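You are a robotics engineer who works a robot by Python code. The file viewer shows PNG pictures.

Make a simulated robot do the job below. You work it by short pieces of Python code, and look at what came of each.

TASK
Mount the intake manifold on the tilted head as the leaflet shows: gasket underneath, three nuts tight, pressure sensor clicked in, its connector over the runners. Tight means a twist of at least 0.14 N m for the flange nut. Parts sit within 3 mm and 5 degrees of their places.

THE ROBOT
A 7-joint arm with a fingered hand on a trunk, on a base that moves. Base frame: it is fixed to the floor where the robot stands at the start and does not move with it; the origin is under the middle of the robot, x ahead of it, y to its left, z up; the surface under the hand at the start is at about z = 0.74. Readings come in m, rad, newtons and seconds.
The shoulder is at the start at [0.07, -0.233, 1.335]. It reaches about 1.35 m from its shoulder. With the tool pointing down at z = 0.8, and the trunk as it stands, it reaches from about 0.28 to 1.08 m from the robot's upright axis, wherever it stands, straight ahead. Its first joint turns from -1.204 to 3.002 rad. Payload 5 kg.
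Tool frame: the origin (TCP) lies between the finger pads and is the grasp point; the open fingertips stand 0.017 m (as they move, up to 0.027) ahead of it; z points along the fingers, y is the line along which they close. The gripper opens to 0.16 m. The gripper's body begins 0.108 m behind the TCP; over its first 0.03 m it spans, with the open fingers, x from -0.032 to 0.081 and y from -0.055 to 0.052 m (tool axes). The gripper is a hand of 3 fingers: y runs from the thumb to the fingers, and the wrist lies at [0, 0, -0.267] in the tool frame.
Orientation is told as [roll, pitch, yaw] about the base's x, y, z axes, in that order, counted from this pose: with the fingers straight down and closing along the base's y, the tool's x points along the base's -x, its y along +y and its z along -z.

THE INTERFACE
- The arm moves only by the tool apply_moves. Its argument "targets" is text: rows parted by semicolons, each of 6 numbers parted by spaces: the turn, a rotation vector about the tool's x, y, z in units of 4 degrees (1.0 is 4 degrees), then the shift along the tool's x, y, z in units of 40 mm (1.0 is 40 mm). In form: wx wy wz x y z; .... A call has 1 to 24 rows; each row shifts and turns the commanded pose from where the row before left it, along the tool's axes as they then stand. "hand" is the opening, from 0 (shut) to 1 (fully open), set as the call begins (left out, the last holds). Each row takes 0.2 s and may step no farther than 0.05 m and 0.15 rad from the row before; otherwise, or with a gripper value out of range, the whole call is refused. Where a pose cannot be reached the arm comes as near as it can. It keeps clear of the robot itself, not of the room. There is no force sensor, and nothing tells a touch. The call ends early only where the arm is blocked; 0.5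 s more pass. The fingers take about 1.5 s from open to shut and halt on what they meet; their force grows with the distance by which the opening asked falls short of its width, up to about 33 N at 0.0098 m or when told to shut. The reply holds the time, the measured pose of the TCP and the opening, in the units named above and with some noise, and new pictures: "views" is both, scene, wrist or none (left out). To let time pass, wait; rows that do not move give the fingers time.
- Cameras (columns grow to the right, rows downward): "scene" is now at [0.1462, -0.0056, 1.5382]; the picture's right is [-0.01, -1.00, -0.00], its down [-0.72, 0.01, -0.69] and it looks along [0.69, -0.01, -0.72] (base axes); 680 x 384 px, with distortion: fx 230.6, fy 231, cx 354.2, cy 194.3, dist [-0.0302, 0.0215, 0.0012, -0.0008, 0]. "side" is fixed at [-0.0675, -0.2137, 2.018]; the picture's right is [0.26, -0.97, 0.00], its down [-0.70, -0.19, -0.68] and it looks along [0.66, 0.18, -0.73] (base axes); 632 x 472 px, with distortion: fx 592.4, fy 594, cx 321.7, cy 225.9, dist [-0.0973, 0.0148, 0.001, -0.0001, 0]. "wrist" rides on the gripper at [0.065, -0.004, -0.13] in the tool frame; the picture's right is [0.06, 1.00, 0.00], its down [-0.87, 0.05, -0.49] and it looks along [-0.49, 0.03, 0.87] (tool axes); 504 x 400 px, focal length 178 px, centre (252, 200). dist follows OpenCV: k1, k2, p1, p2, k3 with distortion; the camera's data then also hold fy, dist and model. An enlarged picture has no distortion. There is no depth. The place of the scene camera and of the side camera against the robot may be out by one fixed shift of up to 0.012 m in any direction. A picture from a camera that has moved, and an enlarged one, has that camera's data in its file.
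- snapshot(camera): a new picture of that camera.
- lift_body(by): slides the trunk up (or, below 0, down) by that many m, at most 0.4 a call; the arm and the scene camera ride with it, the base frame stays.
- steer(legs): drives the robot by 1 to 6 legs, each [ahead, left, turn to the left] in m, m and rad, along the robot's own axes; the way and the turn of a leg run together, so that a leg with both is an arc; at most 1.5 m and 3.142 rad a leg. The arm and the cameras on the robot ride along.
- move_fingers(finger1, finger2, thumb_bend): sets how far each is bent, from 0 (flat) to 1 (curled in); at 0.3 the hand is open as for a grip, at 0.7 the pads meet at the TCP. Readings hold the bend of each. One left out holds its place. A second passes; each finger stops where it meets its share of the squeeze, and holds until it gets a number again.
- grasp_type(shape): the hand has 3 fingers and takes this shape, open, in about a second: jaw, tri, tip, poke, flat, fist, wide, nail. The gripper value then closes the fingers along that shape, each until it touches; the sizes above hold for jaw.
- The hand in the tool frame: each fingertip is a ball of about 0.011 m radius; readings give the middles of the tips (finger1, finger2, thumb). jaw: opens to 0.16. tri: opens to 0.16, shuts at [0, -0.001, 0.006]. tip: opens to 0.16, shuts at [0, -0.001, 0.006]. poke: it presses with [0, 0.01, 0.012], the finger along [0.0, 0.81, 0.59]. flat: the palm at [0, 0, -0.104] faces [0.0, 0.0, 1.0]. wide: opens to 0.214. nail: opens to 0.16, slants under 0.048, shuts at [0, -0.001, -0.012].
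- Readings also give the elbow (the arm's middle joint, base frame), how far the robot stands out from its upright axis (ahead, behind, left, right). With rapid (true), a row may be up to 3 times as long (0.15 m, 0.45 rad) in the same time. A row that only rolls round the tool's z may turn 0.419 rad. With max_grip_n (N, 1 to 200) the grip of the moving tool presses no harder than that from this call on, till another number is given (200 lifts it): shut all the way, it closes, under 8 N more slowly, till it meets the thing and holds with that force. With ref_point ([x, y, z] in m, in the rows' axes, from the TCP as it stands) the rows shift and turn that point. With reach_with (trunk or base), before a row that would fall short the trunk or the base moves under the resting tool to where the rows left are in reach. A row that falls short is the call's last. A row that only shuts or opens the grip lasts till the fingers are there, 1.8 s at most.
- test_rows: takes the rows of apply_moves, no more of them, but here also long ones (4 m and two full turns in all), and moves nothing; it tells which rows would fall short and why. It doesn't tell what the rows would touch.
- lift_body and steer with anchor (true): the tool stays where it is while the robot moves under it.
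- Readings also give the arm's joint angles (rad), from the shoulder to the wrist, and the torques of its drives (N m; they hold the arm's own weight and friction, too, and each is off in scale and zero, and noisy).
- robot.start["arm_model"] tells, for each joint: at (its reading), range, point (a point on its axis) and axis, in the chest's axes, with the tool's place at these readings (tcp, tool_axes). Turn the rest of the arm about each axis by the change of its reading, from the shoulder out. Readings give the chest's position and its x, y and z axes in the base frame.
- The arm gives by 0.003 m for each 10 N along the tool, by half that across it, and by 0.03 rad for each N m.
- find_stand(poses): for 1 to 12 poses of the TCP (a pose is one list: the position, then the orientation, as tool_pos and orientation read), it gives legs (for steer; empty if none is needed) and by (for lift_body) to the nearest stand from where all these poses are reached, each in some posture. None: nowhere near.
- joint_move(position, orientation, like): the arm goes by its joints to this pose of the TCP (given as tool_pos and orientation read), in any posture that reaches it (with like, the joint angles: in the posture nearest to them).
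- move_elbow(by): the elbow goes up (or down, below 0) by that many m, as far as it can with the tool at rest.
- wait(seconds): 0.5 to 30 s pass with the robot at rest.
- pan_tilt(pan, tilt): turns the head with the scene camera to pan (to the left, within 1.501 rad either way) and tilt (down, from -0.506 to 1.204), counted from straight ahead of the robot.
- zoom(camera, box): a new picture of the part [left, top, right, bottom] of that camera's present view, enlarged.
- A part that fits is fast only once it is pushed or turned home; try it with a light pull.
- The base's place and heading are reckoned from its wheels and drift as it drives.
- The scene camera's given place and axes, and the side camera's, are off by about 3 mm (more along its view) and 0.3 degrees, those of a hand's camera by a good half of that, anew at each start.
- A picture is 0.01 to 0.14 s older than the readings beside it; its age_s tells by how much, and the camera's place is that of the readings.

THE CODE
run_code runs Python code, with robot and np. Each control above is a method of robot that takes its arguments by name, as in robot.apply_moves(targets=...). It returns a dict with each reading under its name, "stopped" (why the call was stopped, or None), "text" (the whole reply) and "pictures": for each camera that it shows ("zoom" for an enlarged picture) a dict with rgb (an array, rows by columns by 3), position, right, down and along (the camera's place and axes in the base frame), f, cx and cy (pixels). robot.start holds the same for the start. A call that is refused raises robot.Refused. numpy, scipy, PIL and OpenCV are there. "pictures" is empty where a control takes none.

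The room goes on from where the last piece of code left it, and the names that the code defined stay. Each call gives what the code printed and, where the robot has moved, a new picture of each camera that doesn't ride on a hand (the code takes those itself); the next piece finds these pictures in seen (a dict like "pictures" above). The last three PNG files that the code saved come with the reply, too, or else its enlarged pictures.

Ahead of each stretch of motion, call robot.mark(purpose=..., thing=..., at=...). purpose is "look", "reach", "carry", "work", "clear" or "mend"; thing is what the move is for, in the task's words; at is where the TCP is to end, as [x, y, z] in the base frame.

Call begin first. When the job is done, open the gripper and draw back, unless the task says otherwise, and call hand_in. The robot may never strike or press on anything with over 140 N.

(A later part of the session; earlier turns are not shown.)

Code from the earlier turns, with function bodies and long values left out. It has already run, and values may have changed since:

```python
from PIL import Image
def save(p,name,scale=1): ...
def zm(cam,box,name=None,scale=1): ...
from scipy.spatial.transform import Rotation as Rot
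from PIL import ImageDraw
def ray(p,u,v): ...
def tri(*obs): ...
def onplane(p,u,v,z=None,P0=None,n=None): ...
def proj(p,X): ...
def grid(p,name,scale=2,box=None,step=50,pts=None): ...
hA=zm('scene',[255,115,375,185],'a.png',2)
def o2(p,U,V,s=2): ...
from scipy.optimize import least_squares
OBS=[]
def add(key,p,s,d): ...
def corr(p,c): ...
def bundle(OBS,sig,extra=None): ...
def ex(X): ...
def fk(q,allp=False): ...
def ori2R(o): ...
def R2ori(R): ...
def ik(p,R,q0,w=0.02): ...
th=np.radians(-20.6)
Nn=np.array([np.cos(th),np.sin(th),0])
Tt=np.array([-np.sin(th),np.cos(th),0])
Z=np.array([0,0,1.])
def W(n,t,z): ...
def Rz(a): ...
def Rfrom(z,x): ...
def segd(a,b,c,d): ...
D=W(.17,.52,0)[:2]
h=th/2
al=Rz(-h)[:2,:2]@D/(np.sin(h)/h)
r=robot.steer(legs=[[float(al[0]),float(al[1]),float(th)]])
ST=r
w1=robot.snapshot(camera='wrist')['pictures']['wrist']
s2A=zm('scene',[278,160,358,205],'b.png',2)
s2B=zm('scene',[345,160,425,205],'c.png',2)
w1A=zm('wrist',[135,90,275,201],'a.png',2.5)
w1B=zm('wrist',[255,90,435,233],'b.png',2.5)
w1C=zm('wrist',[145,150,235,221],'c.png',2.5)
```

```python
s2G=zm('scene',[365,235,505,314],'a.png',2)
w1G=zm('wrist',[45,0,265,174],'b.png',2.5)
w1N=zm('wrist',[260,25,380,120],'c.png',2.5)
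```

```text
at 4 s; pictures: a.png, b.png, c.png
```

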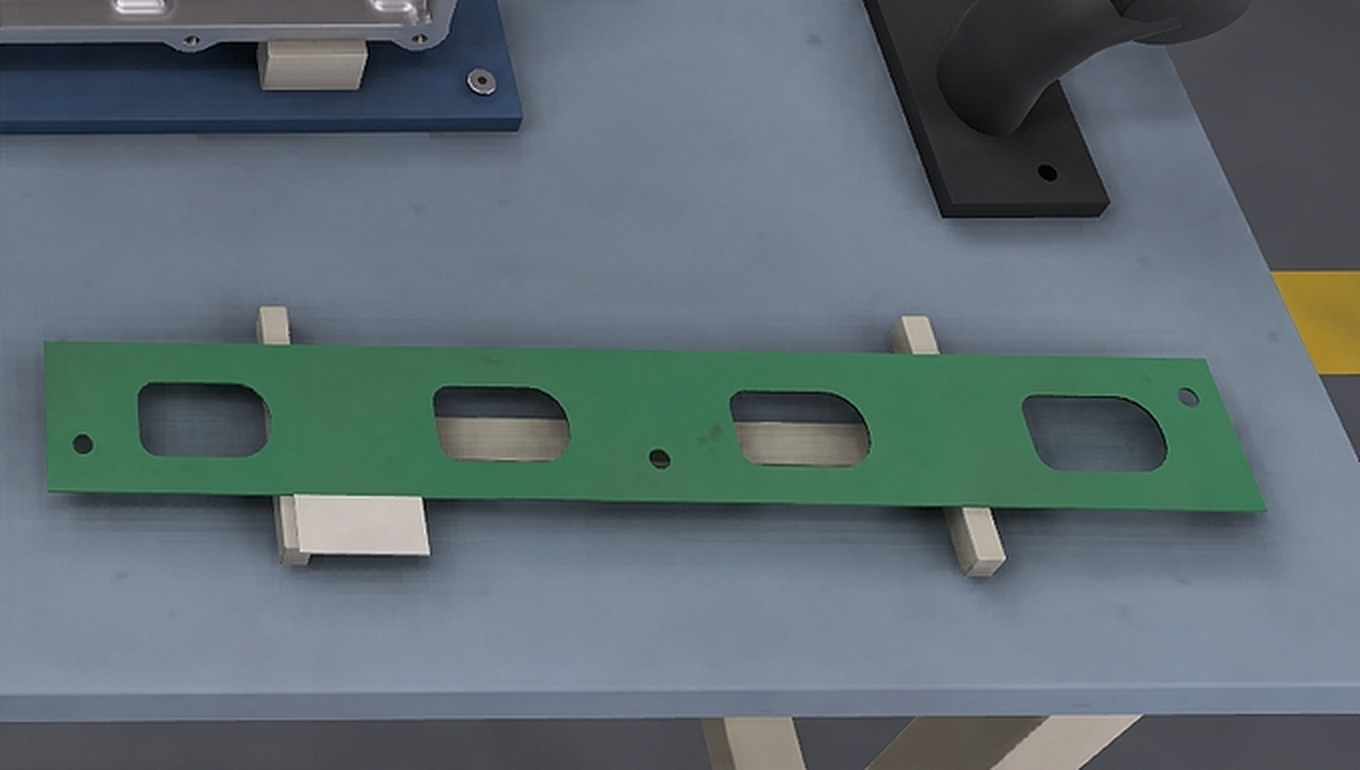

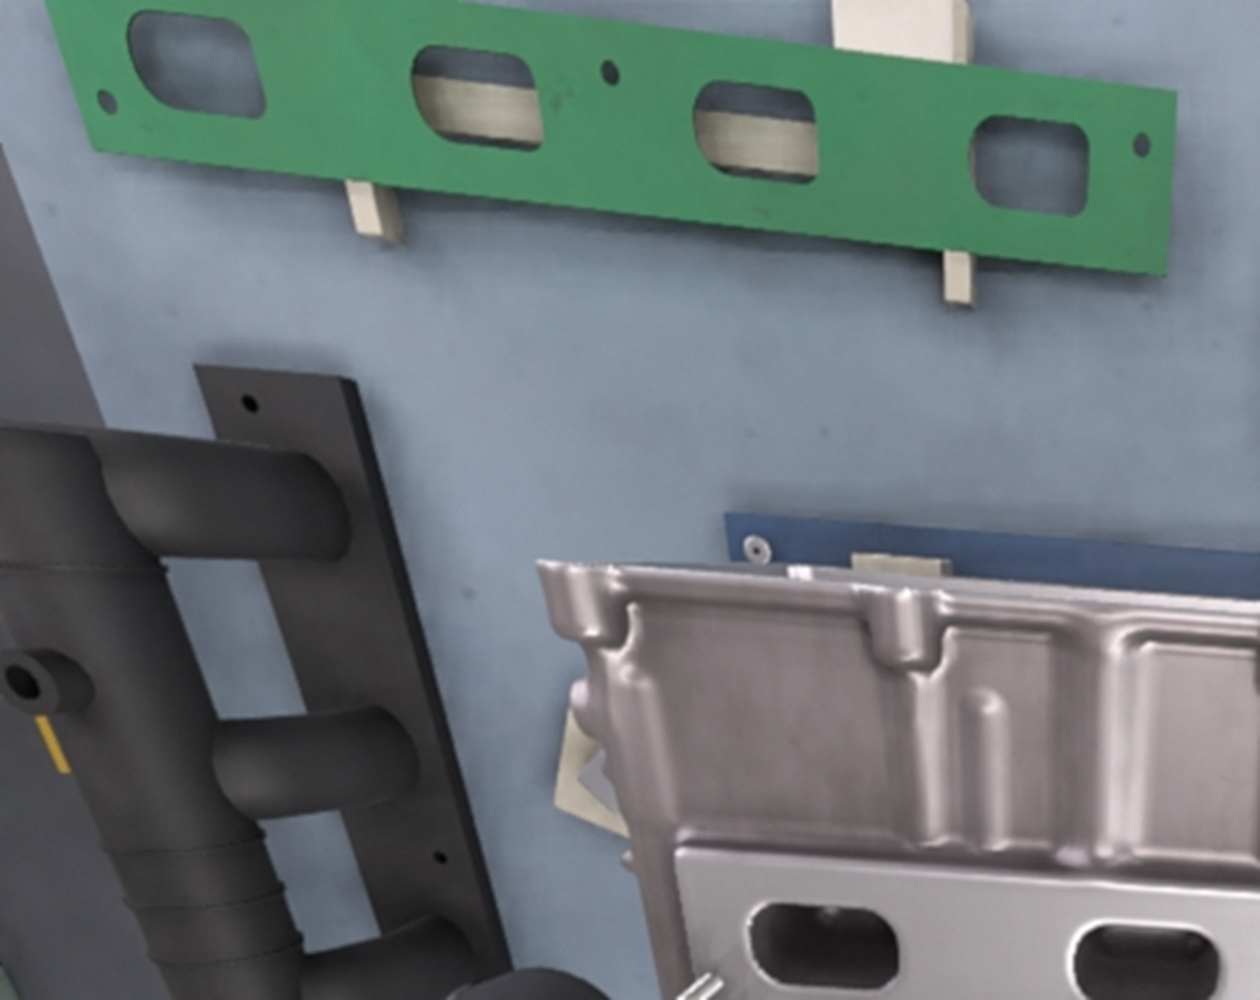

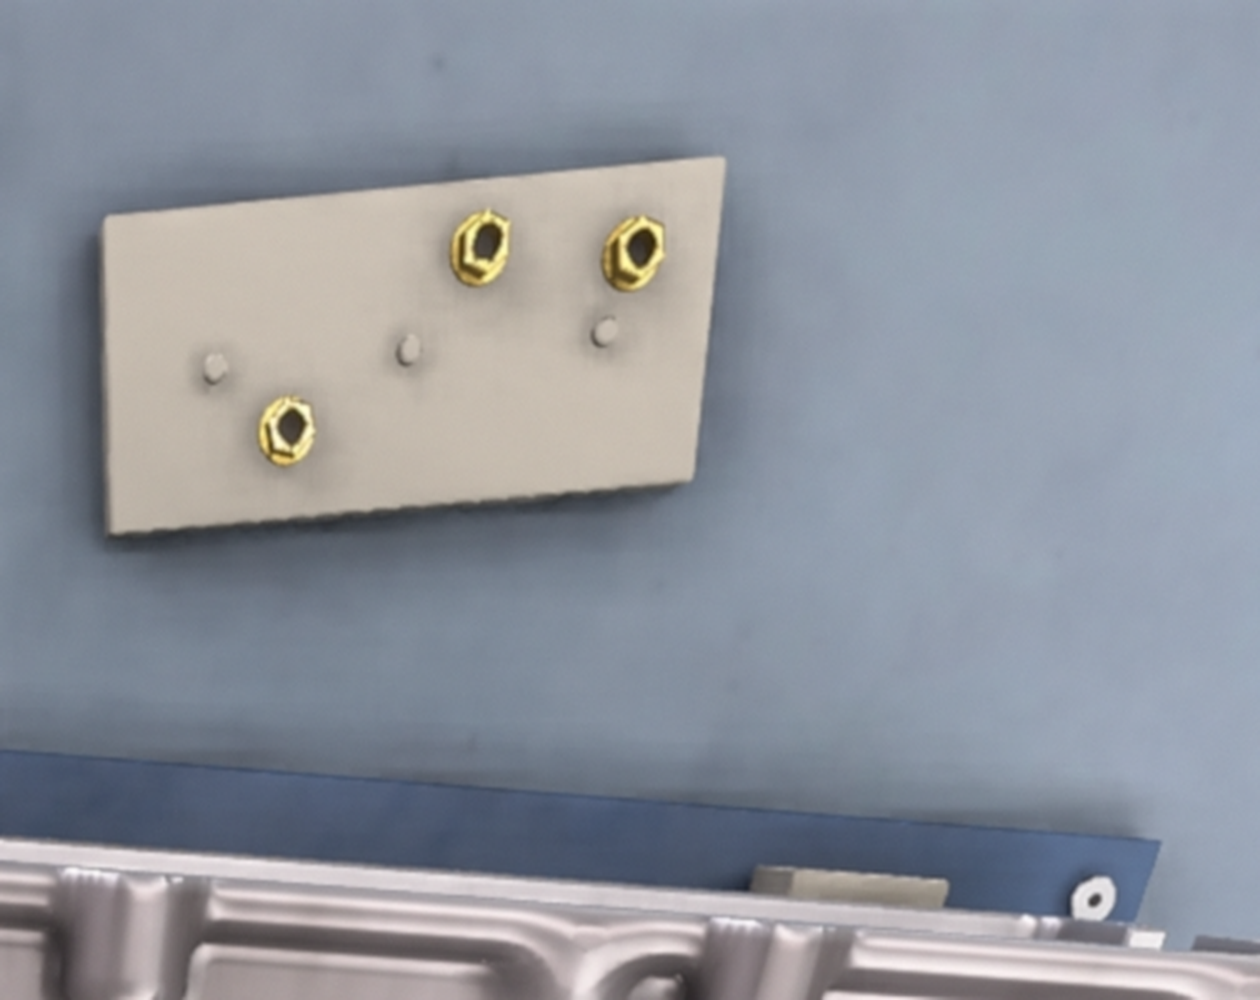

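```python
add('scene2',s2A,2,{'s1top':(227,341),'s1base':(249,422),'s2top':(1242,339),'s2base':(1244,422),'port1':(470,388),'port2':(985,384),'cFL':(236,279)})
add('scene2',s2B,2,{'s2top':(101,340),'s2base':(102,421),'s3top':(1052,247),'s3base':(1036,330),'port3':(359,379),'port4':(865,376)})
add('wrist1',w1A,2.5,{'s3top':(265,771),'s3base':(313,733),'port4':(485,677),'port3':(989,711),'platescrew':(378,55),'dshaft':(508,936),'cFR':(298,819)})
add('wrist1',w1B,2.5,{'s2top':(143,555),'s2base':(132,521),'port2':(324,577),'psNL':(763,143)})
add('wrist1',w1C,2.5,{'s3top':(274,366),'s3base':(346,301),'dshaft':(650,619)})
add('scene2',s2G,2,{'FL':(44,341),'NL':(48,491),'FR':(1205,359),'NR':(1267,511),'h1':(82,443),'h2':(659,458),'h3':(1188,396),'tabNR':(430,554),'tabFR':(423,497),'platescrew':(482,80),'manhole':(1047,172),'manR':(1110,201),'manL':(943,203)})
add('wrist1',w1G,2.5,{'FL':(1166,276),'NL':(1178,92),'FR':(94,149),'h1':(1141,144),'h2':(610,72),'h3':(107,101),'manhole':(250,403),'manR':(194,364),'manL':(341,377),'mh2':(440,857),'boss':(22,682),'platescrew':(757,549),'tabFR':(834,48)})
add('wrist1',w1N,2.5,{'nut1':(641,245),'nut2':(488,240),'nut3':(292,425),'trNR':(105,216),'trFR':(108,534),'trFL':(694,479),'trNL':(726,156),'psNL':(1095,900)})
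add('scene',hA,2,{'psNL':(134,692)})
OBS=[o for o in OBS if not(o[0] in('cNR','cNL','platecorner','shN') or (o[0]=='nut3' and o[1]=='wrist'))]
KIND={'scene':('scene',True),'wrist':('wrist',True),'side':('side',True),'scene2':('scene',False),'wrist1':('wrist',False)}
def camR(p):
    M=np.c_[p['right'],p['down'],p['along']];U,_,V=np.linalg.svd(M);return U@V
def corr2(p,kind,CAL,pn=None,old=False):
    R=camR(p);t=np.array(p['position'],float);m=CAL[kind]
    t=t+R@m[:3];R=R@Rot.from_rotvec(m[3:]).as_matrix()
    if pn is not None: t=t+pn[:3];R=Rot.from_rotvec(pn[3:]).as_matrix()@R
    if old:
        d=CAL['drift'];Rd=Rz(d[2]);t=Rd@t+[d[0],d[1],0];R=Rd@R
    q=dict(p);q.update(position=t,right=R[:,0],down=R[:,1],along=R[:,2]);return q
def bundle2(OBS,extra=None,pn=(0.0004,0.001)):
    from collections import Counter
    cnt=Counter(n[0] for n in set((o[0],o[1]) for o in OBS))
    names=[n for n in dict.fromkeys(o[0] for o in OBS) if cnt[n]>1]
    ob=[o for o in OBS if o[0] in names]; keys=list(dict.fromkeys(o[1] for o in ob))
    X0=np.array([tri(*[(o[2],o[3],o[4]) for o in ob if o[0]==n])[0] for n in names])
    sg=np.r_[[.002]*3,[.004]*3,[.008]*3,[.006]*3,[.008]*3,[.006]*3,.03,.03,.03,np.tile([pn[0]]*3+[pn[1]]*3,len(keys))]
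    groups={}
    for i,o in enumerate(ob): groups.setdefault(id(o[2]),[]).append(i)
    idx={n:i for i,n in enumerate(names)}; UV=np.array([o[3:5] for o in ob]); PI=np.array([idx[o[0]] for o in ob])
    def un(x):
        return {'wrist':x[:6],'scene':x[6:12],'side':x[12:18],'drift':x[18:21]},{k:x[21+6*i:27+6*i] for i,k in enumerate(keys)},x[len(sg):].reshape(-1,3)
    def f(x):
        CAL,PN,XX=un(x);res=np.zeros((len(ob),2))
        for g in groups.values():
            o=ob[g[0]];kind,old=KIND[o[1]]
            res[g]=proj(corr2(o[2],kind,CAL,PN[o[1]],old),XX[PI[g]])-UV[g]
        e=extra(dict(zip(names,XX))) if extra else []
        return np.r_[res.ravel()/0.4,x[:len(sg)]/sg,e]
    s=least_squares(f,np.r_[np.zeros(len(sg)),X0.ravel()],x_scale=0.001,loss='soft_l1',max_nfev=60)
    CAL,PN,XX=un(s.x);rr=s.fun[:2*len(ob)].reshape(-1,2)*.4
    cov=np.linalg.pinv(s.jac.T@s.jac);sd=np.sqrt(np.diag(cov))
    return CAL,PN,dict(zip(names,XX)),[(o[0],o[1],r) for o,r in zip(ob,rr)],sd
CAL,PN,X,rr,sd=bundle2(OBS,ex)
print(CAL,PN,sd[:21],sep='\n')
def ntz(v): return np.array([v@Nn,v@Tt,v[2]])
for k,v in X.items(): print(k,v,ntz(v))
print([(a,b,np.round(r,1)) for a,b,r in rr if np.linalg.norm(r)>0.8])
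```

```text
{'wrist': array([-0.0001, -0.0004,  0.0002, -0.0016, -0.0023,  0.0008]), 'scene': array([-0.0015, -0.0033, -0.0027, -0.0036, -0.003 ,  0.001 ]), 'side': array([ 0.0004, -0.0032,  0.0011, -0.0034, -0.0017, -0.0024]), 'drift': array([-0.0061, -0.0096,  0.0085])}
{'scene': array([ 0.0001, -0.    , -0.0001,  0.0001, -0.001 , -0.0002]), 'side': array([ 0.    ,  0.    ,  0.    , -0.    ,  0.0001,  0.0001]), 'wrist': array([-0.0001,  0.    , -0.0001,  0.0003,  0.0007, -0.    ]), 'scene2': array([-0.0001,  0.0001,  0.0002,  0.0002,  0.0012,  0.0002]), 'wrist1': array([ 0.0001, -0.0001,  0.0001, -0.0007, -0.0006, -0.0001])}
[0.0019 0.002  0.002  0.002  0.0021 0.0028 0.0024 0.0026 0.0038 0.0023 0.0024 0.0025 0.0031 0.0028 0.0072 0.0019 0.0026 0.0027 0.0025 0.0024 0.0011]
s1base [1.0936 0.3584 0.9803] [0.8976 0.7203 0.9803]
s1top [1.0934 0.3584 1.0032] [0.8974 0.7201 1.0032]
s2base [1.0191 0.1655 0.9805] [0.8957 0.5135 0.9805]
s2top [1.0194 0.1656 1.003 ] [0.896  0.5137 1.003 ]
s3base [ 0.9748 -0.0289  0.98  ] [0.9227 0.316  0.98  ]
s3top [ 0.975  -0.029   1.0029] [0.9229 0.3159 1.0029]
cFL [1.1411 0.3529 0.9781] [0.9439 0.7318 0.9781]
port1 [1.0884 0.3131 0.979 ] [0.9086 0.6761 0.979 ]
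port2 [1.0496 0.2121 0.9799] [0.9078 0.5678 0.9799]
port4 [0.9743 0.0119 0.9803] [0.9078 0.3539 0.9803]
boltA [0.9629 0.2827 0.975 ] [0.8018 0.6034 0.975 ]
boltB [0.9261 0.1862 0.9757] [0.8014 0.5002 0.9757]
boltC [0.8871 0.0787 0.9738] [0.8027 0.3858 0.9738]
boltD [ 0.8543 -0.0073  0.9749] [0.8023 0.2937 0.9749]
cFR [ 0.9914 -0.0414  0.9809] [0.9426 0.3101 0.9809]
psFR [ 1.0314 -0.1056  0.754 ] [1.0026 0.264  0.754 ]
FL [0.7997 0.1794 0.7551] [0.6854 0.4493 0.7551]
NL [0.7478 0.2003 0.7547] [0.6295 0.4506 0.7547]
FR [ 0.6393 -0.2196  0.7552] [0.6756 0.0194 0.7552]
NR [ 0.5872 -0.1989  0.7551] [0.6197 0.0204 0.7551]
h1 [0.7585 0.1819 0.7556] [0.646  0.4372 0.7556]
h2 [ 0.6794 -0.0094  0.7555] [0.6392 0.2303 0.7555]
h3 [ 0.6299 -0.203   0.7559] [0.6611 0.0316 0.7559]
tabNR [0.6797 0.0844 0.7545] [0.6065 0.3182 0.7545]
tabFR [0.6979 0.077  0.7551] [0.6262 0.3177 0.7551]
platescrew [ 0.8393 -0.0333  0.7534] [0.7973 0.2641 0.7534]
manL [ 0.7269 -0.1779  0.7482] [0.743  0.0892 0.7482]
manhole [ 0.7239 -0.2225  0.7501] [0.7559 0.0465 0.7501]
rackNR [ 0.6077 -0.1015  0.7504] [0.6045 0.1188 0.7504]
rackNRb [ 0.6083 -0.1022  0.7363] [0.6054 0.1184 0.7363]
mh2 [ 0.9178 -0.2659  0.7521] [0.9527 0.0741 0.7521]
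boss [ 0.8119 -0.2849  0.8742] [0.8602 0.019  0.8742]
shL [ 0.9063 -0.1069  0.7534] [0.8859 0.2188 0.7534]
shR [ 0.9134 -0.1922  0.7496] [0.9226 0.1414 0.7496]
shF [ 0.953  -0.1474  0.751 ] [0.9439 0.1973 0.751 ]
dshaft [ 1.1189 -0.1287  0.7531] [1.0927 0.2733 0.7531]
dtip [ 1.0591 -0.2365  0.7449] [1.0745 0.1513 0.7449]
manR [ 0.7051 -0.2355  0.7505] [0.7429 0.0277 0.7505]
manFL [ 1.1303 -0.3299  0.7482] [1.1741 0.0889 0.7482]
tabFRc [ 1.1001 -0.4468  0.7393] [ 1.1869 -0.0312  0.7393]
nut1 [0.8504 0.3439 0.7595] [0.675  0.6211 0.7595]
nut2 [0.8395 0.3107 0.7594] [0.6765 0.5862 0.7594]
nut3 [0.86   0.2619 0.7596] [0.7128 0.5477 0.7596]
trNR [0.809  0.23   0.7506] [0.6764 0.5    0.7506]
trFR [0.8675 0.2175 0.7503] [0.7355 0.5089 0.7503]
trFL [0.8971 0.3538 0.7504] [0.7153 0.6469 0.7504]
trNL [0.8392 0.3664 0.7509] [0.6566 0.6382 0.7509]
port3 [1.0115 0.111  0.9806] [0.9077 0.4598 0.9806]
psNL [1.0192 0.446  0.7535] [0.7972 0.7761 0.7535]
[('s2top', 'scene', array([ 0.3, -1.1])), ('s3base', 'scene', array([0.4, 0.9])), ('cFL', 'scene', array([-1.7, -0.2])), ('s1base', 'side', array([-0. ,  0.8])), ('manL', 'scene', array([-0.9, -0.2])), ('NR', 'wrist', array([-0.5, -0.8])), ('manL', 'wrist', array([-1.2,  1.3])), ('s2top', 'wrist', array([-0.2,  1. ])), ('mh2', 'wrist', array([0.7, 0.3])), ('dtip', 'wrist', array([ 0. , -0.9])), ('manL', 'wrist', array([-1. ,  0.8])), ('mh2', 'scene', array([1. , 0.1])), ('manR', 'scene', array([0.8, 0.9])), ('trFR', 'scene', array([0.6, 0.6])), ('trNR', 'side', array([-1.2, -0.2])), ('s3base', 'scene2', array([-0.8, -0.8])), ('s3top', 'wrist1', array([0.4, 1. ])), ('s2top', 'wrist1', array([-0.1, -1.2])), ('psNL', 'wrist1', array([0.7, 0.4])), ('manR', 'scene2', array([-1.2,  0.1])), ('manL', 'scene2', array([3. , 0.8])), ('trFR', 'wrist1',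 array([ 1.7, -0.3])), ('trFL', 'wrist1', array([-1., -0.]))]
at 4 s; pictures: none, as the robot has not moved
```

```python
from scipy.spatial.transform import Slerp
from scipy.interpolate import PchipInterpolator
def meas(r=None):
    r=r or ST; return np.array(r['tool_pos'],float),ori2R(r['orientation'])
CMD=list(meas())
def rows_for(poses,start=None):
    p,R=start or CMD;rows=[]
    for p2,R2 in poses:
        w=Rot.from_matrix(R.T@R2).as_rotvec();d=R.T@(p2-p)
        rows.append(np.r_[np.degrees(w)/4,d/0.04]);p,R=p2,R2
    return rows
def fmt(rows): return '; '.join(' '.join('%.5f'%v for v in r) for r in rows)
def path(wps,v=0.04,w=0.12,start=None,ease=True,nmin=1):
    P=[(start or CMD)[0]]+[np.array(a,float) for a,b in wps];Rs=[(start or CMD)[1]]+[b for a,b in wps]
    L=[max(np.linalg.norm(P[i+1]-P[i])/v,Rot.from_matrix(Rs[i].T@Rs[i+1]).magnitude()/w,1e-6) for i in range(len(P)-1)]
    s=np.r_[0,np.cumsum(L)];pi=PchipInterpolator(s,np.array(P));sl=Slerp(s,Rot.from_matrix(np.array(Rs)))
    n=max(nmin,int(np.ceil(s[-1]-1e-6))+(1 if ease and s[-1]>2 else 0))
    while True:
        wt=np.ones(n)
        if ease and n>=3: wt[0]=.55;wt[-1]=.45
        u=np.minimum(np.cumsum(wt)/wt.sum()*s[-1],s[-1])
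        poses=[(pi(a),sl(a).as_matrix()) for a in u];rr=np.array(rows_for(poses,start))
        if np.linalg.norm(rr[:,3:],axis=1).max()*.04<.0495 and np.radians(np.linalg.norm(rr[:,:3],axis=1).max()*4)<.149: return poses
        n+=1
def show(r=None):
    r=r or ST;p,R=meas(r)
    print('t',r['clock'],'stopped',r['stopped'],'ntz',ntz(p),'err mm',np.round(ntz(p-CMD[0])*1e3,2),'rot mrad',np.round(ntz(Rot.from_matrix(R@CMD[1].T).as_rotvec())*1e3,1),'w',r['width'])
    print('  q',r['joint angles'],'tq',r['joint torques'],'\n  tips',r['fingertips'],'bend',r['bend'])
def run(poses,quiet=False,**kw):
    global ST
    for i in range(0,len(poses),24):
        ch=poses[i:i+24]
        ST=robot.apply_moves(targets=fmt(rows_for(ch)),**kw)
        CMD[0],CMD[1]=ch[-1][0].copy(),ch[-1][1].copy()
        if ST['stopped']: print('STOPPED',ST['text']);break
    if not quiet: show()
    return ST
def go(wps,v=0.04,w=0.12,nmin=1,**kw): return run(path(wps,v,w,nmin=nmin),**kw)
def test(wps):
    ps=path(wps,0.2,0.149) if False else path(wps)
    if len(ps)>24: ps=[ps[i] for i in np.linspace(0,len(ps)-1,24).astype(int)]
    r=robot.test_rows(targets=fmt(rows_for(ps)));print(len(ps),r['text'])
def mark(pu,thing,at): robot.mark(purpose=pu,thing=thing,at=[float(a) for a in at])
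gc=np.mean([X[k] for k in('FL','NL','FR','NR')],axis=0); gd=X['FL']+X['NL']-X['FR']-X['NR'];gd[2]=0;gd/=np.linalg.norm(gd)
Rg=Rfrom(-Z,-gd); print(gc,gd)
wps=[(W(.70,.29,1.07),Slerp([0,1],Rot.from_matrix([CMD[1],Rg]))(.6).as_matrix()),(np.r_[gc[:2],0.83],Rg)]
test(wps); print(wps[-1][0]+Rg@np.array([0,-.091,.0054]))
```

```text
[ 0.6935 -0.0097  0.755 ] [0.373  0.9278 0.    ]
15 every row is in reach
fingertips at the last pose, as now bent (base frame): [[0.603, 0.011, 0.824], [0.614, 0.038, 0.824], [0.777, -0.043, 0.825]]
[ 0.7779 -0.0436  0.8246]
at 4 s; pictures: scene, side
```

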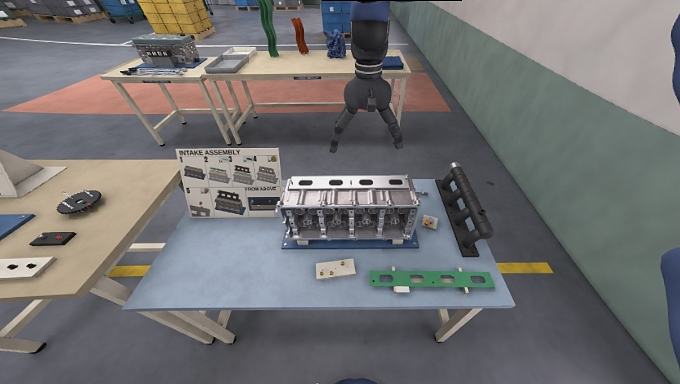

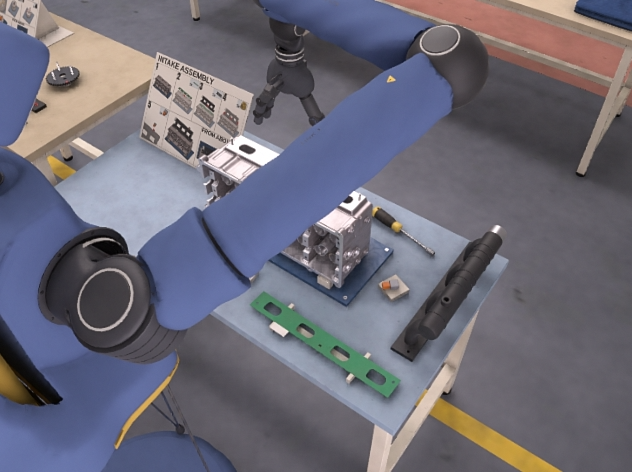

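```python
mark('reach','gasket',np.r_[gc[:2],0.768])
wps[-1]=(np.r_[gc[:2],0.805],Rg)
go(wps,hand=0.46,views='wrist')
w2=ST['pictures']['wrist']; grid(w2,'a.png',2.5,step=0,pts=[X[k] for k in('FL','NL','h1','h2','tabNR','nut1','nut2','nut3')])
print(ST['text'])
```

```text
t 7.3 stopped None ntz [0.6518 0.2321 0.8006] err mm [-0.72 -2.84 -4.4 ] rot mrad [ 1.  -2.   0.5] w 0.0733
  q [1.698, 0.895, -2.211, 2.34, -1.112, -0.314, -0.192] tq [33.06, -1.03, 17.23, 9.63, 0.19, -0.43, 0.41] 
  tips [[0.0157, 0.0467, 0.0065], [-0.0141, 0.0469, 0.0059], [-0.0004, -0.0492, 0.0051]] bend [0.52, 0.52, 0.52]
clock: 7.3
tool_pos: [0.6918, -0.0121, 0.8006]
orientation: [-0.002, -0.001, 1.189]
width: 0.0733
shape: jaw
bend: [0.52, 0.52, 0.52]
fingertips: [[0.0157, 0.0467, 0.0065], [-0.0141, 0.0469, 0.0059], [-0.0004, -0.0492, 0.0051]]
joint angles: [1.698, 0.895, -2.211, 2.34, -1.112, -0.314, -0.192]
joint torques: [33.06, -1.03, 17.23, 9.63, 0.19, -0.43, 0.41]
elbow: [0.5258, -0.3506, 1.3554]
joints allow a turn about the tool's z of: [3.142, -2.793]
trunk travel left (down, up): [-0.725, 0.215]
robot x, y, heading: [0.3312, 0.4142, -0.347]
stands out: [0.583, 0.28, 0.28, 0.753]
chest position: [0.3328, 0.4081, 1.3266]
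chest axes: [[0.9389, -0.3441, -0.0035], [0.3442, 0.9389, 0.0045], [0.0017, -0.0055, 1.0]]
head pan, tilt: [-0.014, 0.798]
at 7 s; pictures: scene, side, a.png
```

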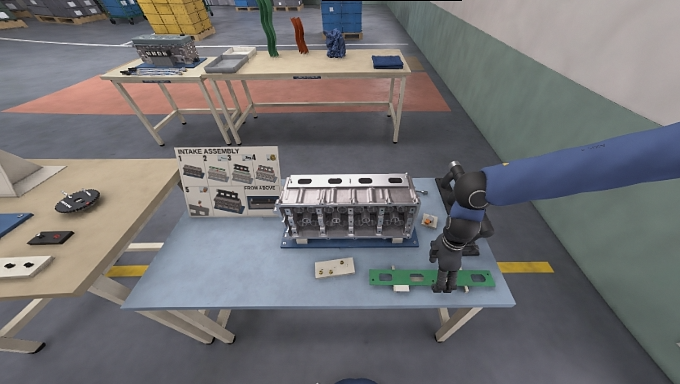

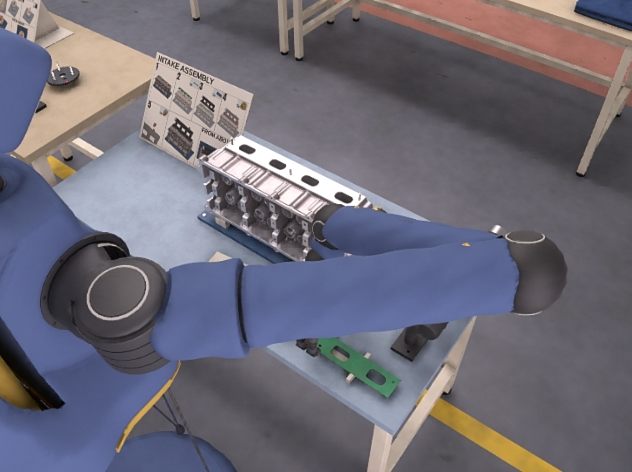

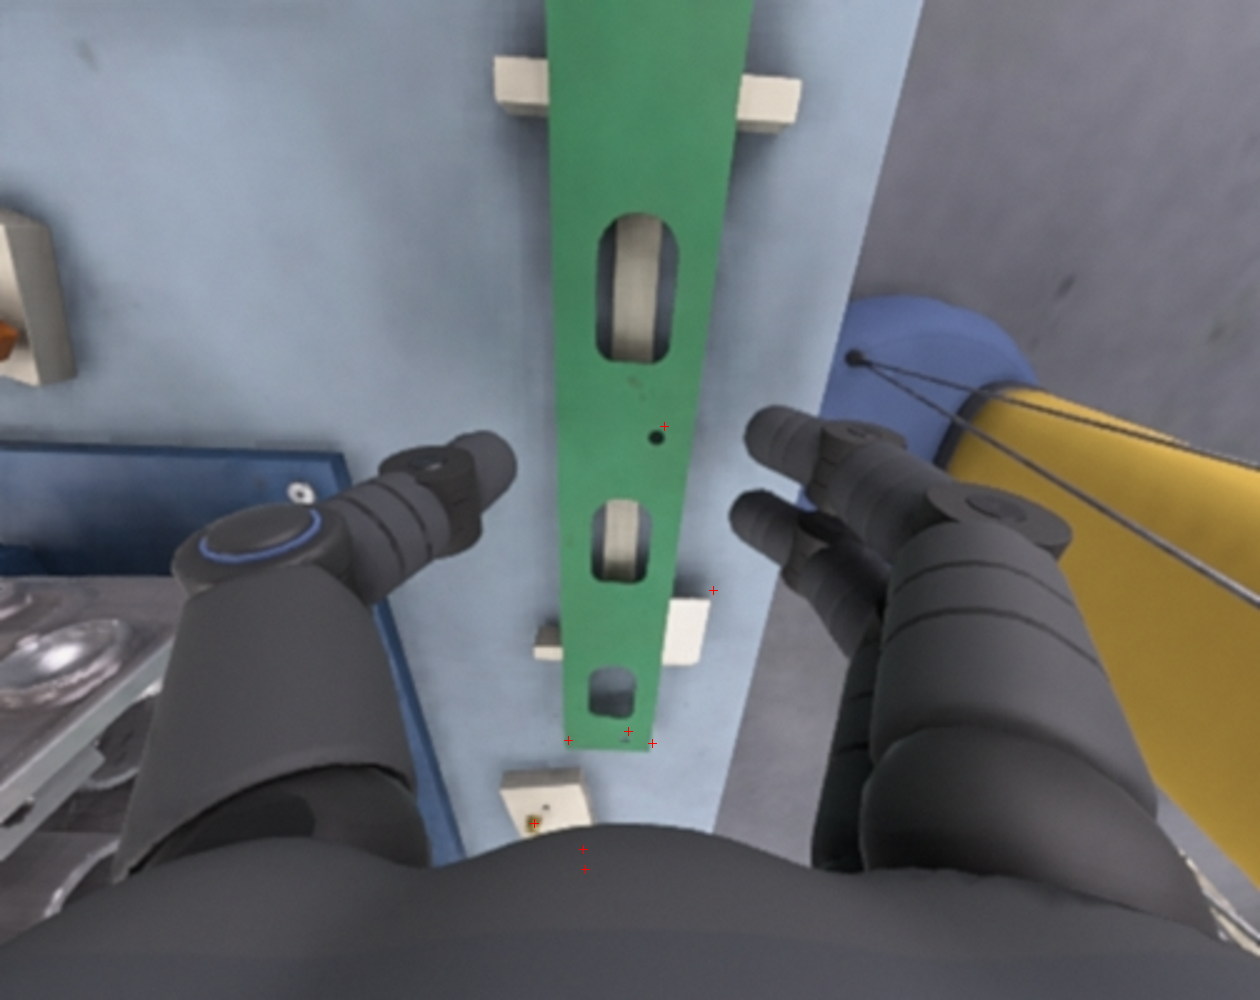

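```python
w2A=zm('wrist',[205,235,305,335],'a.png',2.5)
w2B=zm('wrist',[100,110,300,270],'b.png',2.5)
s3G=zm('scene',[365,235,505,314],'c.png',2)
```

```text
at 7 s; pictures: a.png, b.png, c.png
```

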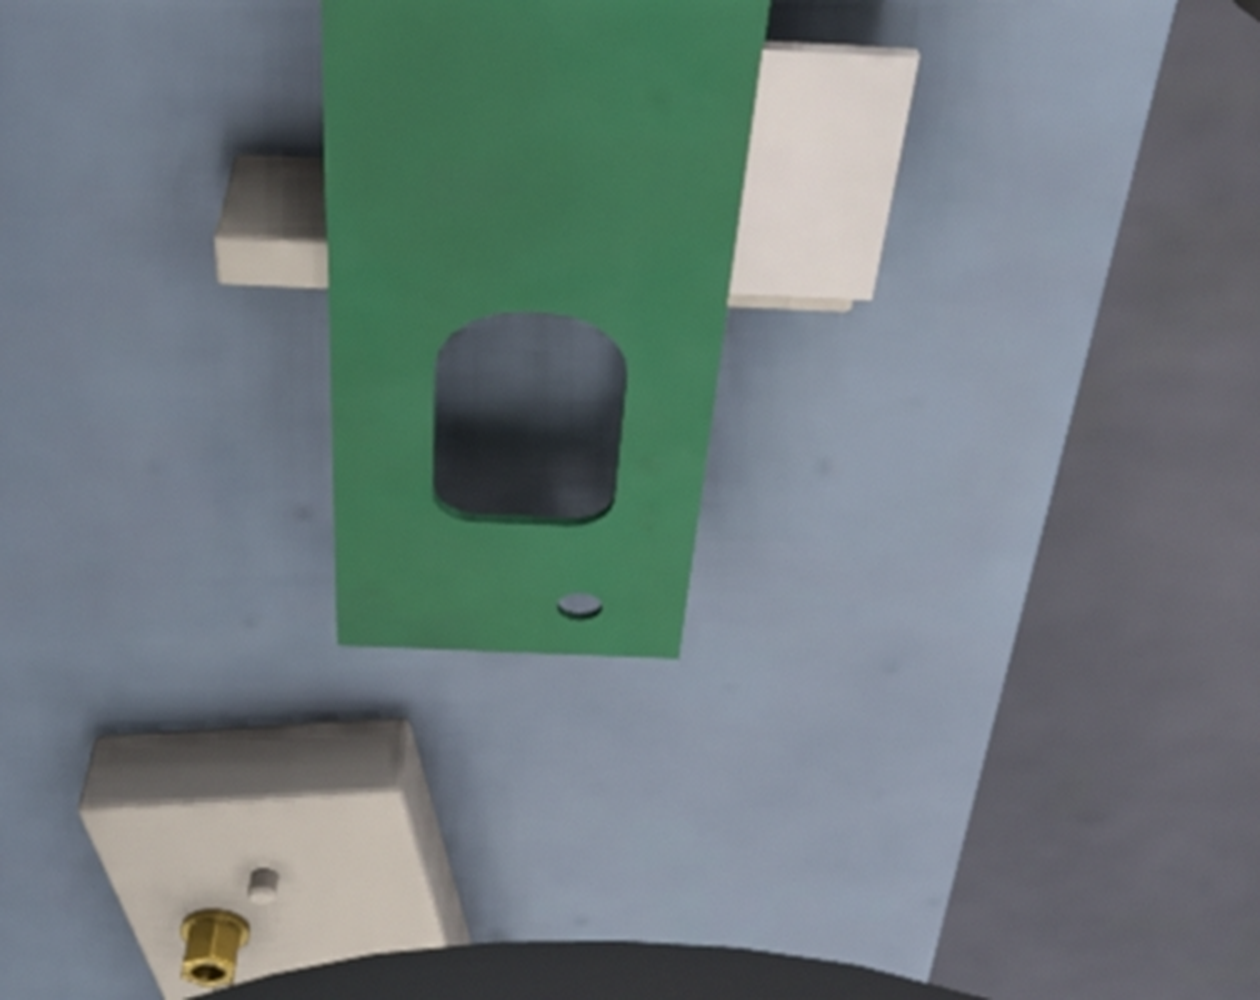

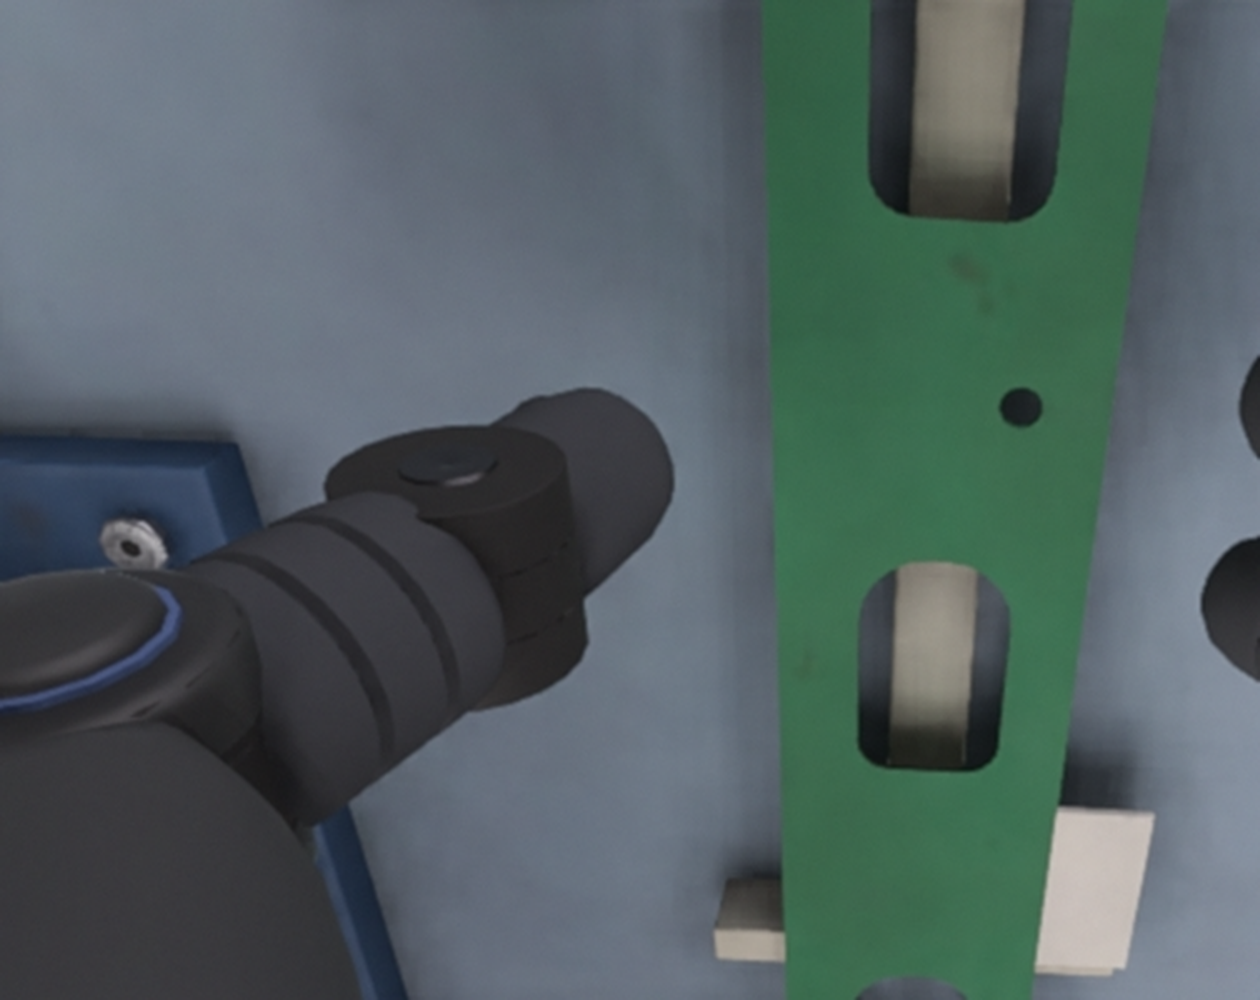

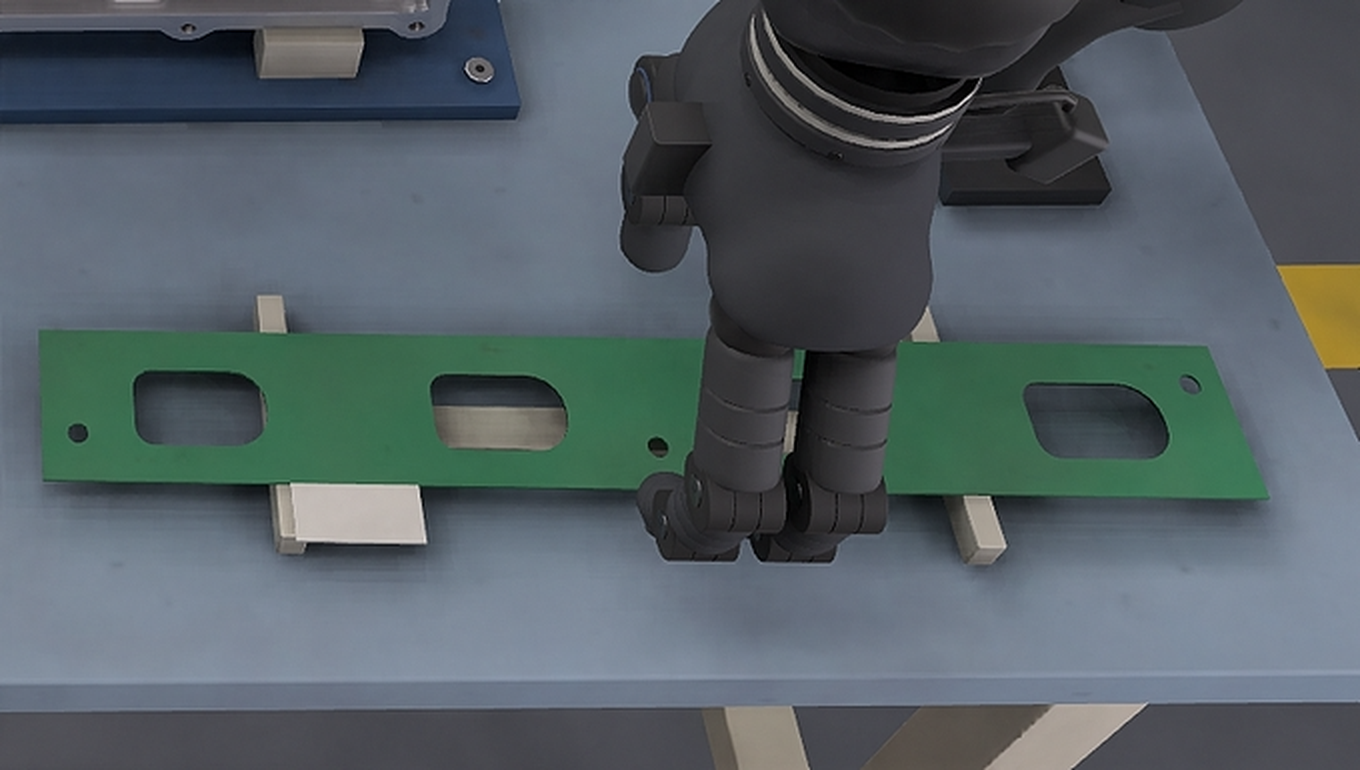

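```python
KIND.update(wrist2=('wrist',False),scene3=('scene',False))
add('wrist2',w2A,2.5,{'FL':(338,645),'NL':(680,658),'h1':(580,606),'tabNR':(920,51),'tabFR':(763,47),'nut3':(209,971),'trNR':(403,790),'trFR':(80,810)})
add('wrist2',w2B,2.5,{'h2':(1021,407),'platescrew':(130,548)})
add('scene3',s3G,2,{'FL':(39,330),'NL':(43,481),'FR':(1208,346),'NR':(1270,498),'h1':(78,432),'h2':(657,447),'h3':(1190,384),'tabNR':(427,544),'tabFR':(420,486),'platescrew':(479,68)})
OBS=[o for o in OBS if o[0] not in('manL','cFL')]
CAL,PN,X,rr,sd=bundle2(OBS,ex)
print(CAL,PN,sd[:21],sep='\n')
for k in 's1top s2top s3top s1base s2base s3base FL NL FR NR h1 h2 h3 nut3 platescrew'.split(): print(k,X[k],ntz(X[k]))
print([(a,b,np.round(r,1)) for a,b,r in rr if np.linalg.norm(r)>0.9])
```

```text
{'wrist': array([ 0.0009,  0.0002,  0.0001, -0.0015, -0.0019,  0.0007]), 'scene': array([-0.0011, -0.0059,  0.0024, -0.0043, -0.0043,  0.0006]), 'side': array([ 0.0011, -0.0045,  0.0114, -0.0036, -0.0028, -0.0029]), 'drift': array([-0.0025, -0.0078,  0.0087])}
{'scene': array([ 0.0001,  0.    , -0.0001, -0.    , -0.0014, -0.0003]), 'side': array([ 0.    ,  0.    , -0.    , -0.    ,  0.0001,  0.0001]), 'wrist': array([-0.0002, -0.    , -0.0001,  0.0003,  0.0007,  0.0003]), 'scene2': array([-0.0001,  0.0001,  0.0003,  0.0002,  0.0007,  0.0005]), 'wrist1': array([ 0.0002, -0.0001,  0.0001, -0.0006, -0.0007,  0.0007]), 'wrist2': array([-0.    ,  0.    , -0.    , -0.    , -0.    , -0.0028]), 'scene3': array([ 0.    , -0.0001, -0.0002,  0.0002,  0.0003, -0.0001])}
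[0.0007 0.0012 0.0017 0.0012 0.0018 0.0026 0.0018 0.0019 0.0019 0.0018 0.0022 0.0022 0.0026 0.0024 0.0024 0.0017 0.0024 0.0024 0.0009 0.0012 0.0011]
s1top [1.0921 0.3576 1.0068] [0.8965 0.719  1.0068]
s2top [1.0191 0.1666 1.0065] [0.8953 0.5145 1.0065]
s3top [ 0.9753 -0.0261  1.0063] [0.9222 0.3187 1.0063]
s1base [1.0924 0.3576 0.984 ] [0.8967 0.7191 0.984 ]
s2base [1.0188 0.1666 0.9842] [0.8951 0.5144 0.9842]
s3base [ 0.9751 -0.0259  0.9836] [0.9219 0.3188 0.9836]
FL [0.8015 0.1801 0.7611] [0.6869 0.4506 0.7611]
NL [0.75   0.2008 0.7609] [0.6314 0.4519 0.7609]
FR [ 0.6432 -0.215   0.7612] [0.6777 0.025  0.7612]
NR [ 0.5917 -0.1946  0.761 ] [0.6223 0.026  0.761 ]
h1 [0.761  0.1826 0.7611] [0.6481 0.4386 0.7611]
h2 [ 0.6829 -0.0068  0.7612] [0.6416 0.2339 0.7612]
h3 [ 0.6339 -0.1986  0.7617] [0.6633 0.0372 0.7617]
nut3 [0.8612 0.2619 0.7652] [0.714  0.5482 0.7652]
platescrew [ 0.841  -0.0304  0.7592] [0.7979 0.2675 0.7592]
[('s2top', 'scene', array([ 0.2, -1.1])), ('s3base', 'scene', array([0.4, 0.8])), ('NR', 'wrist', array([-0.7, -0.7])), ('s2top', 'wrist', array([-0.1,  1. ])), ('mh2', 'scene', array([1. , 0.1])), ('manR', 'scene', array([0.7, 0.9])), ('nut3', 'side', array([0., 1.])), ('trNR', 'side', array([-1.3, -0.4])), ('s3base', 'scene2', array([-0.8, -0.7])), ('s3top', 'wrist1', array([0.4, 1. ])), ('s2top', 'wrist1', array([-0.1, -1.2])), ('manR', 'scene2', array([-1. ,  0.1])), ('trFR', 'wrist1', array([ 1.1, -1.5])), ('trFL', 'wrist1', array([-1., -0.]))]
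at 7 s; pictures: none, as the robot has not moved
```

```python
def cc(p,kind,key=None): return corr2(p,kind,CAL,PN.get(key) if key else None,kind=='side')
def tipsW(r=None):
    r=r or ST;p,R=meas(r);return np.array(r['fingertips'])@R.T+p
def ball(p,c,rad,n=24):
    d=c-p['position'];L=np.linalg.norm(d);d/=L;a=np.cross(d,[0.3,.2,1]);a/=np.linalg.norm(a);b=np.cross(d,a)
    return [c+rad*(a*np.cos(t)+b*np.sin(t))/np.sqrt(1-(rad/L)**2) for t in np.linspace(0,2*np.pi,n,endpoint=False)]
def dots(p,name,pts,scale=2,box=None,col=(255,0,0),step=0):
    im=Image.fromarray(p['rgb'])
    if box is None: box=(0,0,im.width,im.height)
    im=im.crop(box);im=im.resize((int(im.width*scale),int(im.height*scale)),Image.BICUBIC);d=ImageDraw.Draw(im)
    for Xp in pts:
        u,v=proj(p,Xp) if len(Xp)==3 else Xp
        U,V=(u-box[0]+.5)*scale-.5,(v-box[1]+.5)*scale-.5;d.ellipse([U-1,V-1,U+1,V+1],fill=col)
    im.save(name)
def zat(cam,P,half,kind=None):
    base=robot.snapshot(camera=cam)['pictures'][cam];u,v=proj(cc(base,cam),P);H,Wd=base['rgb'].shape[:2];hv=half*H/Wd
    u=np.clip(u,half,Wd-half);v=np.clip(v,hv,H-hv)
    return cc(zm(cam,[float(u-half),float(v-hv),float(u+half),float(v+hv)]),cam)
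T=tipsW()
p=zat('scene',T.mean(0),45); dots(p,'a.png',sum([ball(p,c,.011) for c in T],[]))
p=zat('wrist',T.mean(0),85); dots(p,'b.png',sum([ball(p,c,.011) for c in T],[]),2.5)
```

```text
at 7 s; pictures: a.png, b.png
```

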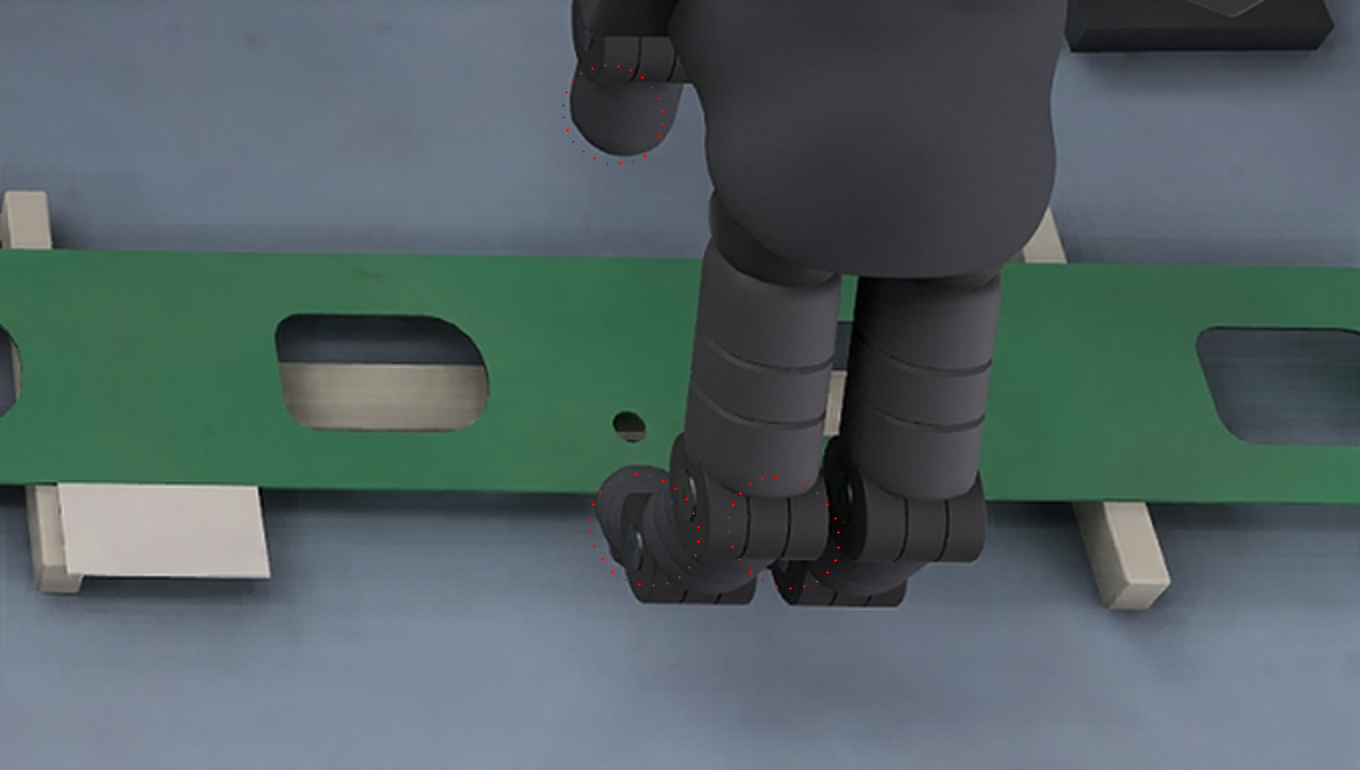

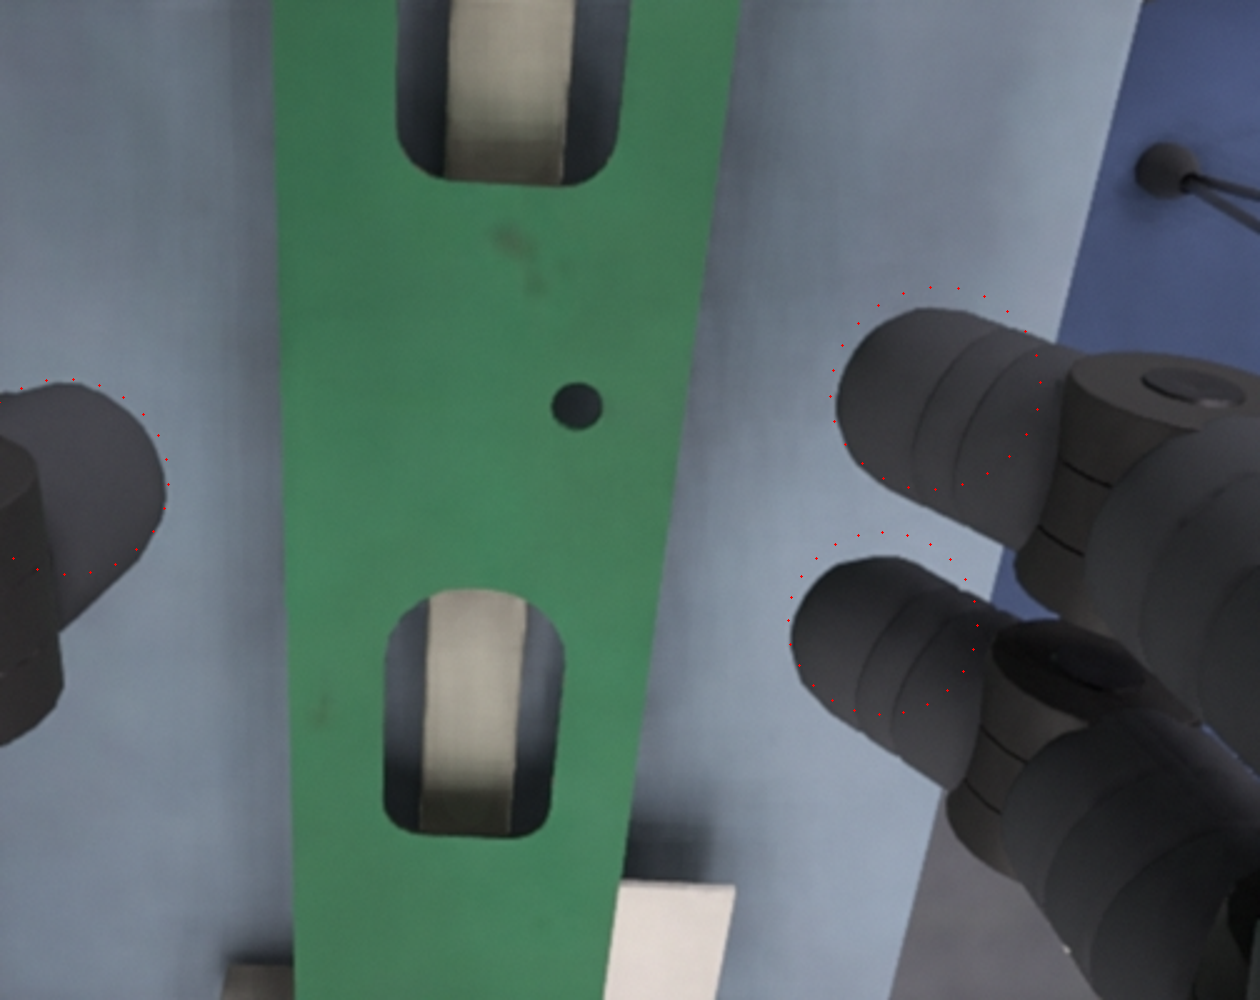

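```python
def off():
    p,R=meas();return p-CMD[0],R@CMD[1].T
def tocmd(P,R,rot=False):
    d,E=off();return (np.array(P)-d,(E.T@R) if rot else R)
gc=np.mean([X[k] for k in('FL','NL','FR','NR')],axis=0); gd=X['FL']+X['NL']-X['FR']-X['NR'];gd[2]=0;gd/=np.linalg.norm(gd)
Rg=Rfrom(-Z,-gd); tgt=np.r_[gc[:2],0.7655]+Rg@[0,0.001,0]
go([tocmd(tgt,Rg)],v=0.015)
w3A=zm('wrist',[200,250,300,350]); w3B=zm('wrist',[170,120,340,255]); 
save(w3A,'a.png',2.5);save(w3B,'b.png',2.5)
p=zat('scene',tipsW().mean(0),45); dots(p,'c.png',sum([ball(p,c,.011) for c in tipsW()],[]))
```

```text
t 9.2 stopped None ntz [0.6518 0.242  0.7707] err mm [-2.47  0.77  0.8 ] rot mrad [ 3.  -0.1 -0.8] w 0.0733
  q [1.58, 0.881, -2.155, 2.29, -1.112, -0.37, -0.218] tq [33.93, -0.45, 18.04, 10.44, 0.19, -0.46, 0.52] 
  tips [[0.0157, 0.0467, 0.0065], [-0.0141, 0.0469, 0.0059], [-0.0004, -0.0492, 0.0051]] bend [0.52, 0.52, 0.52]
at 9 s; pictures: scene, side, a.png, b.png, c.png
```

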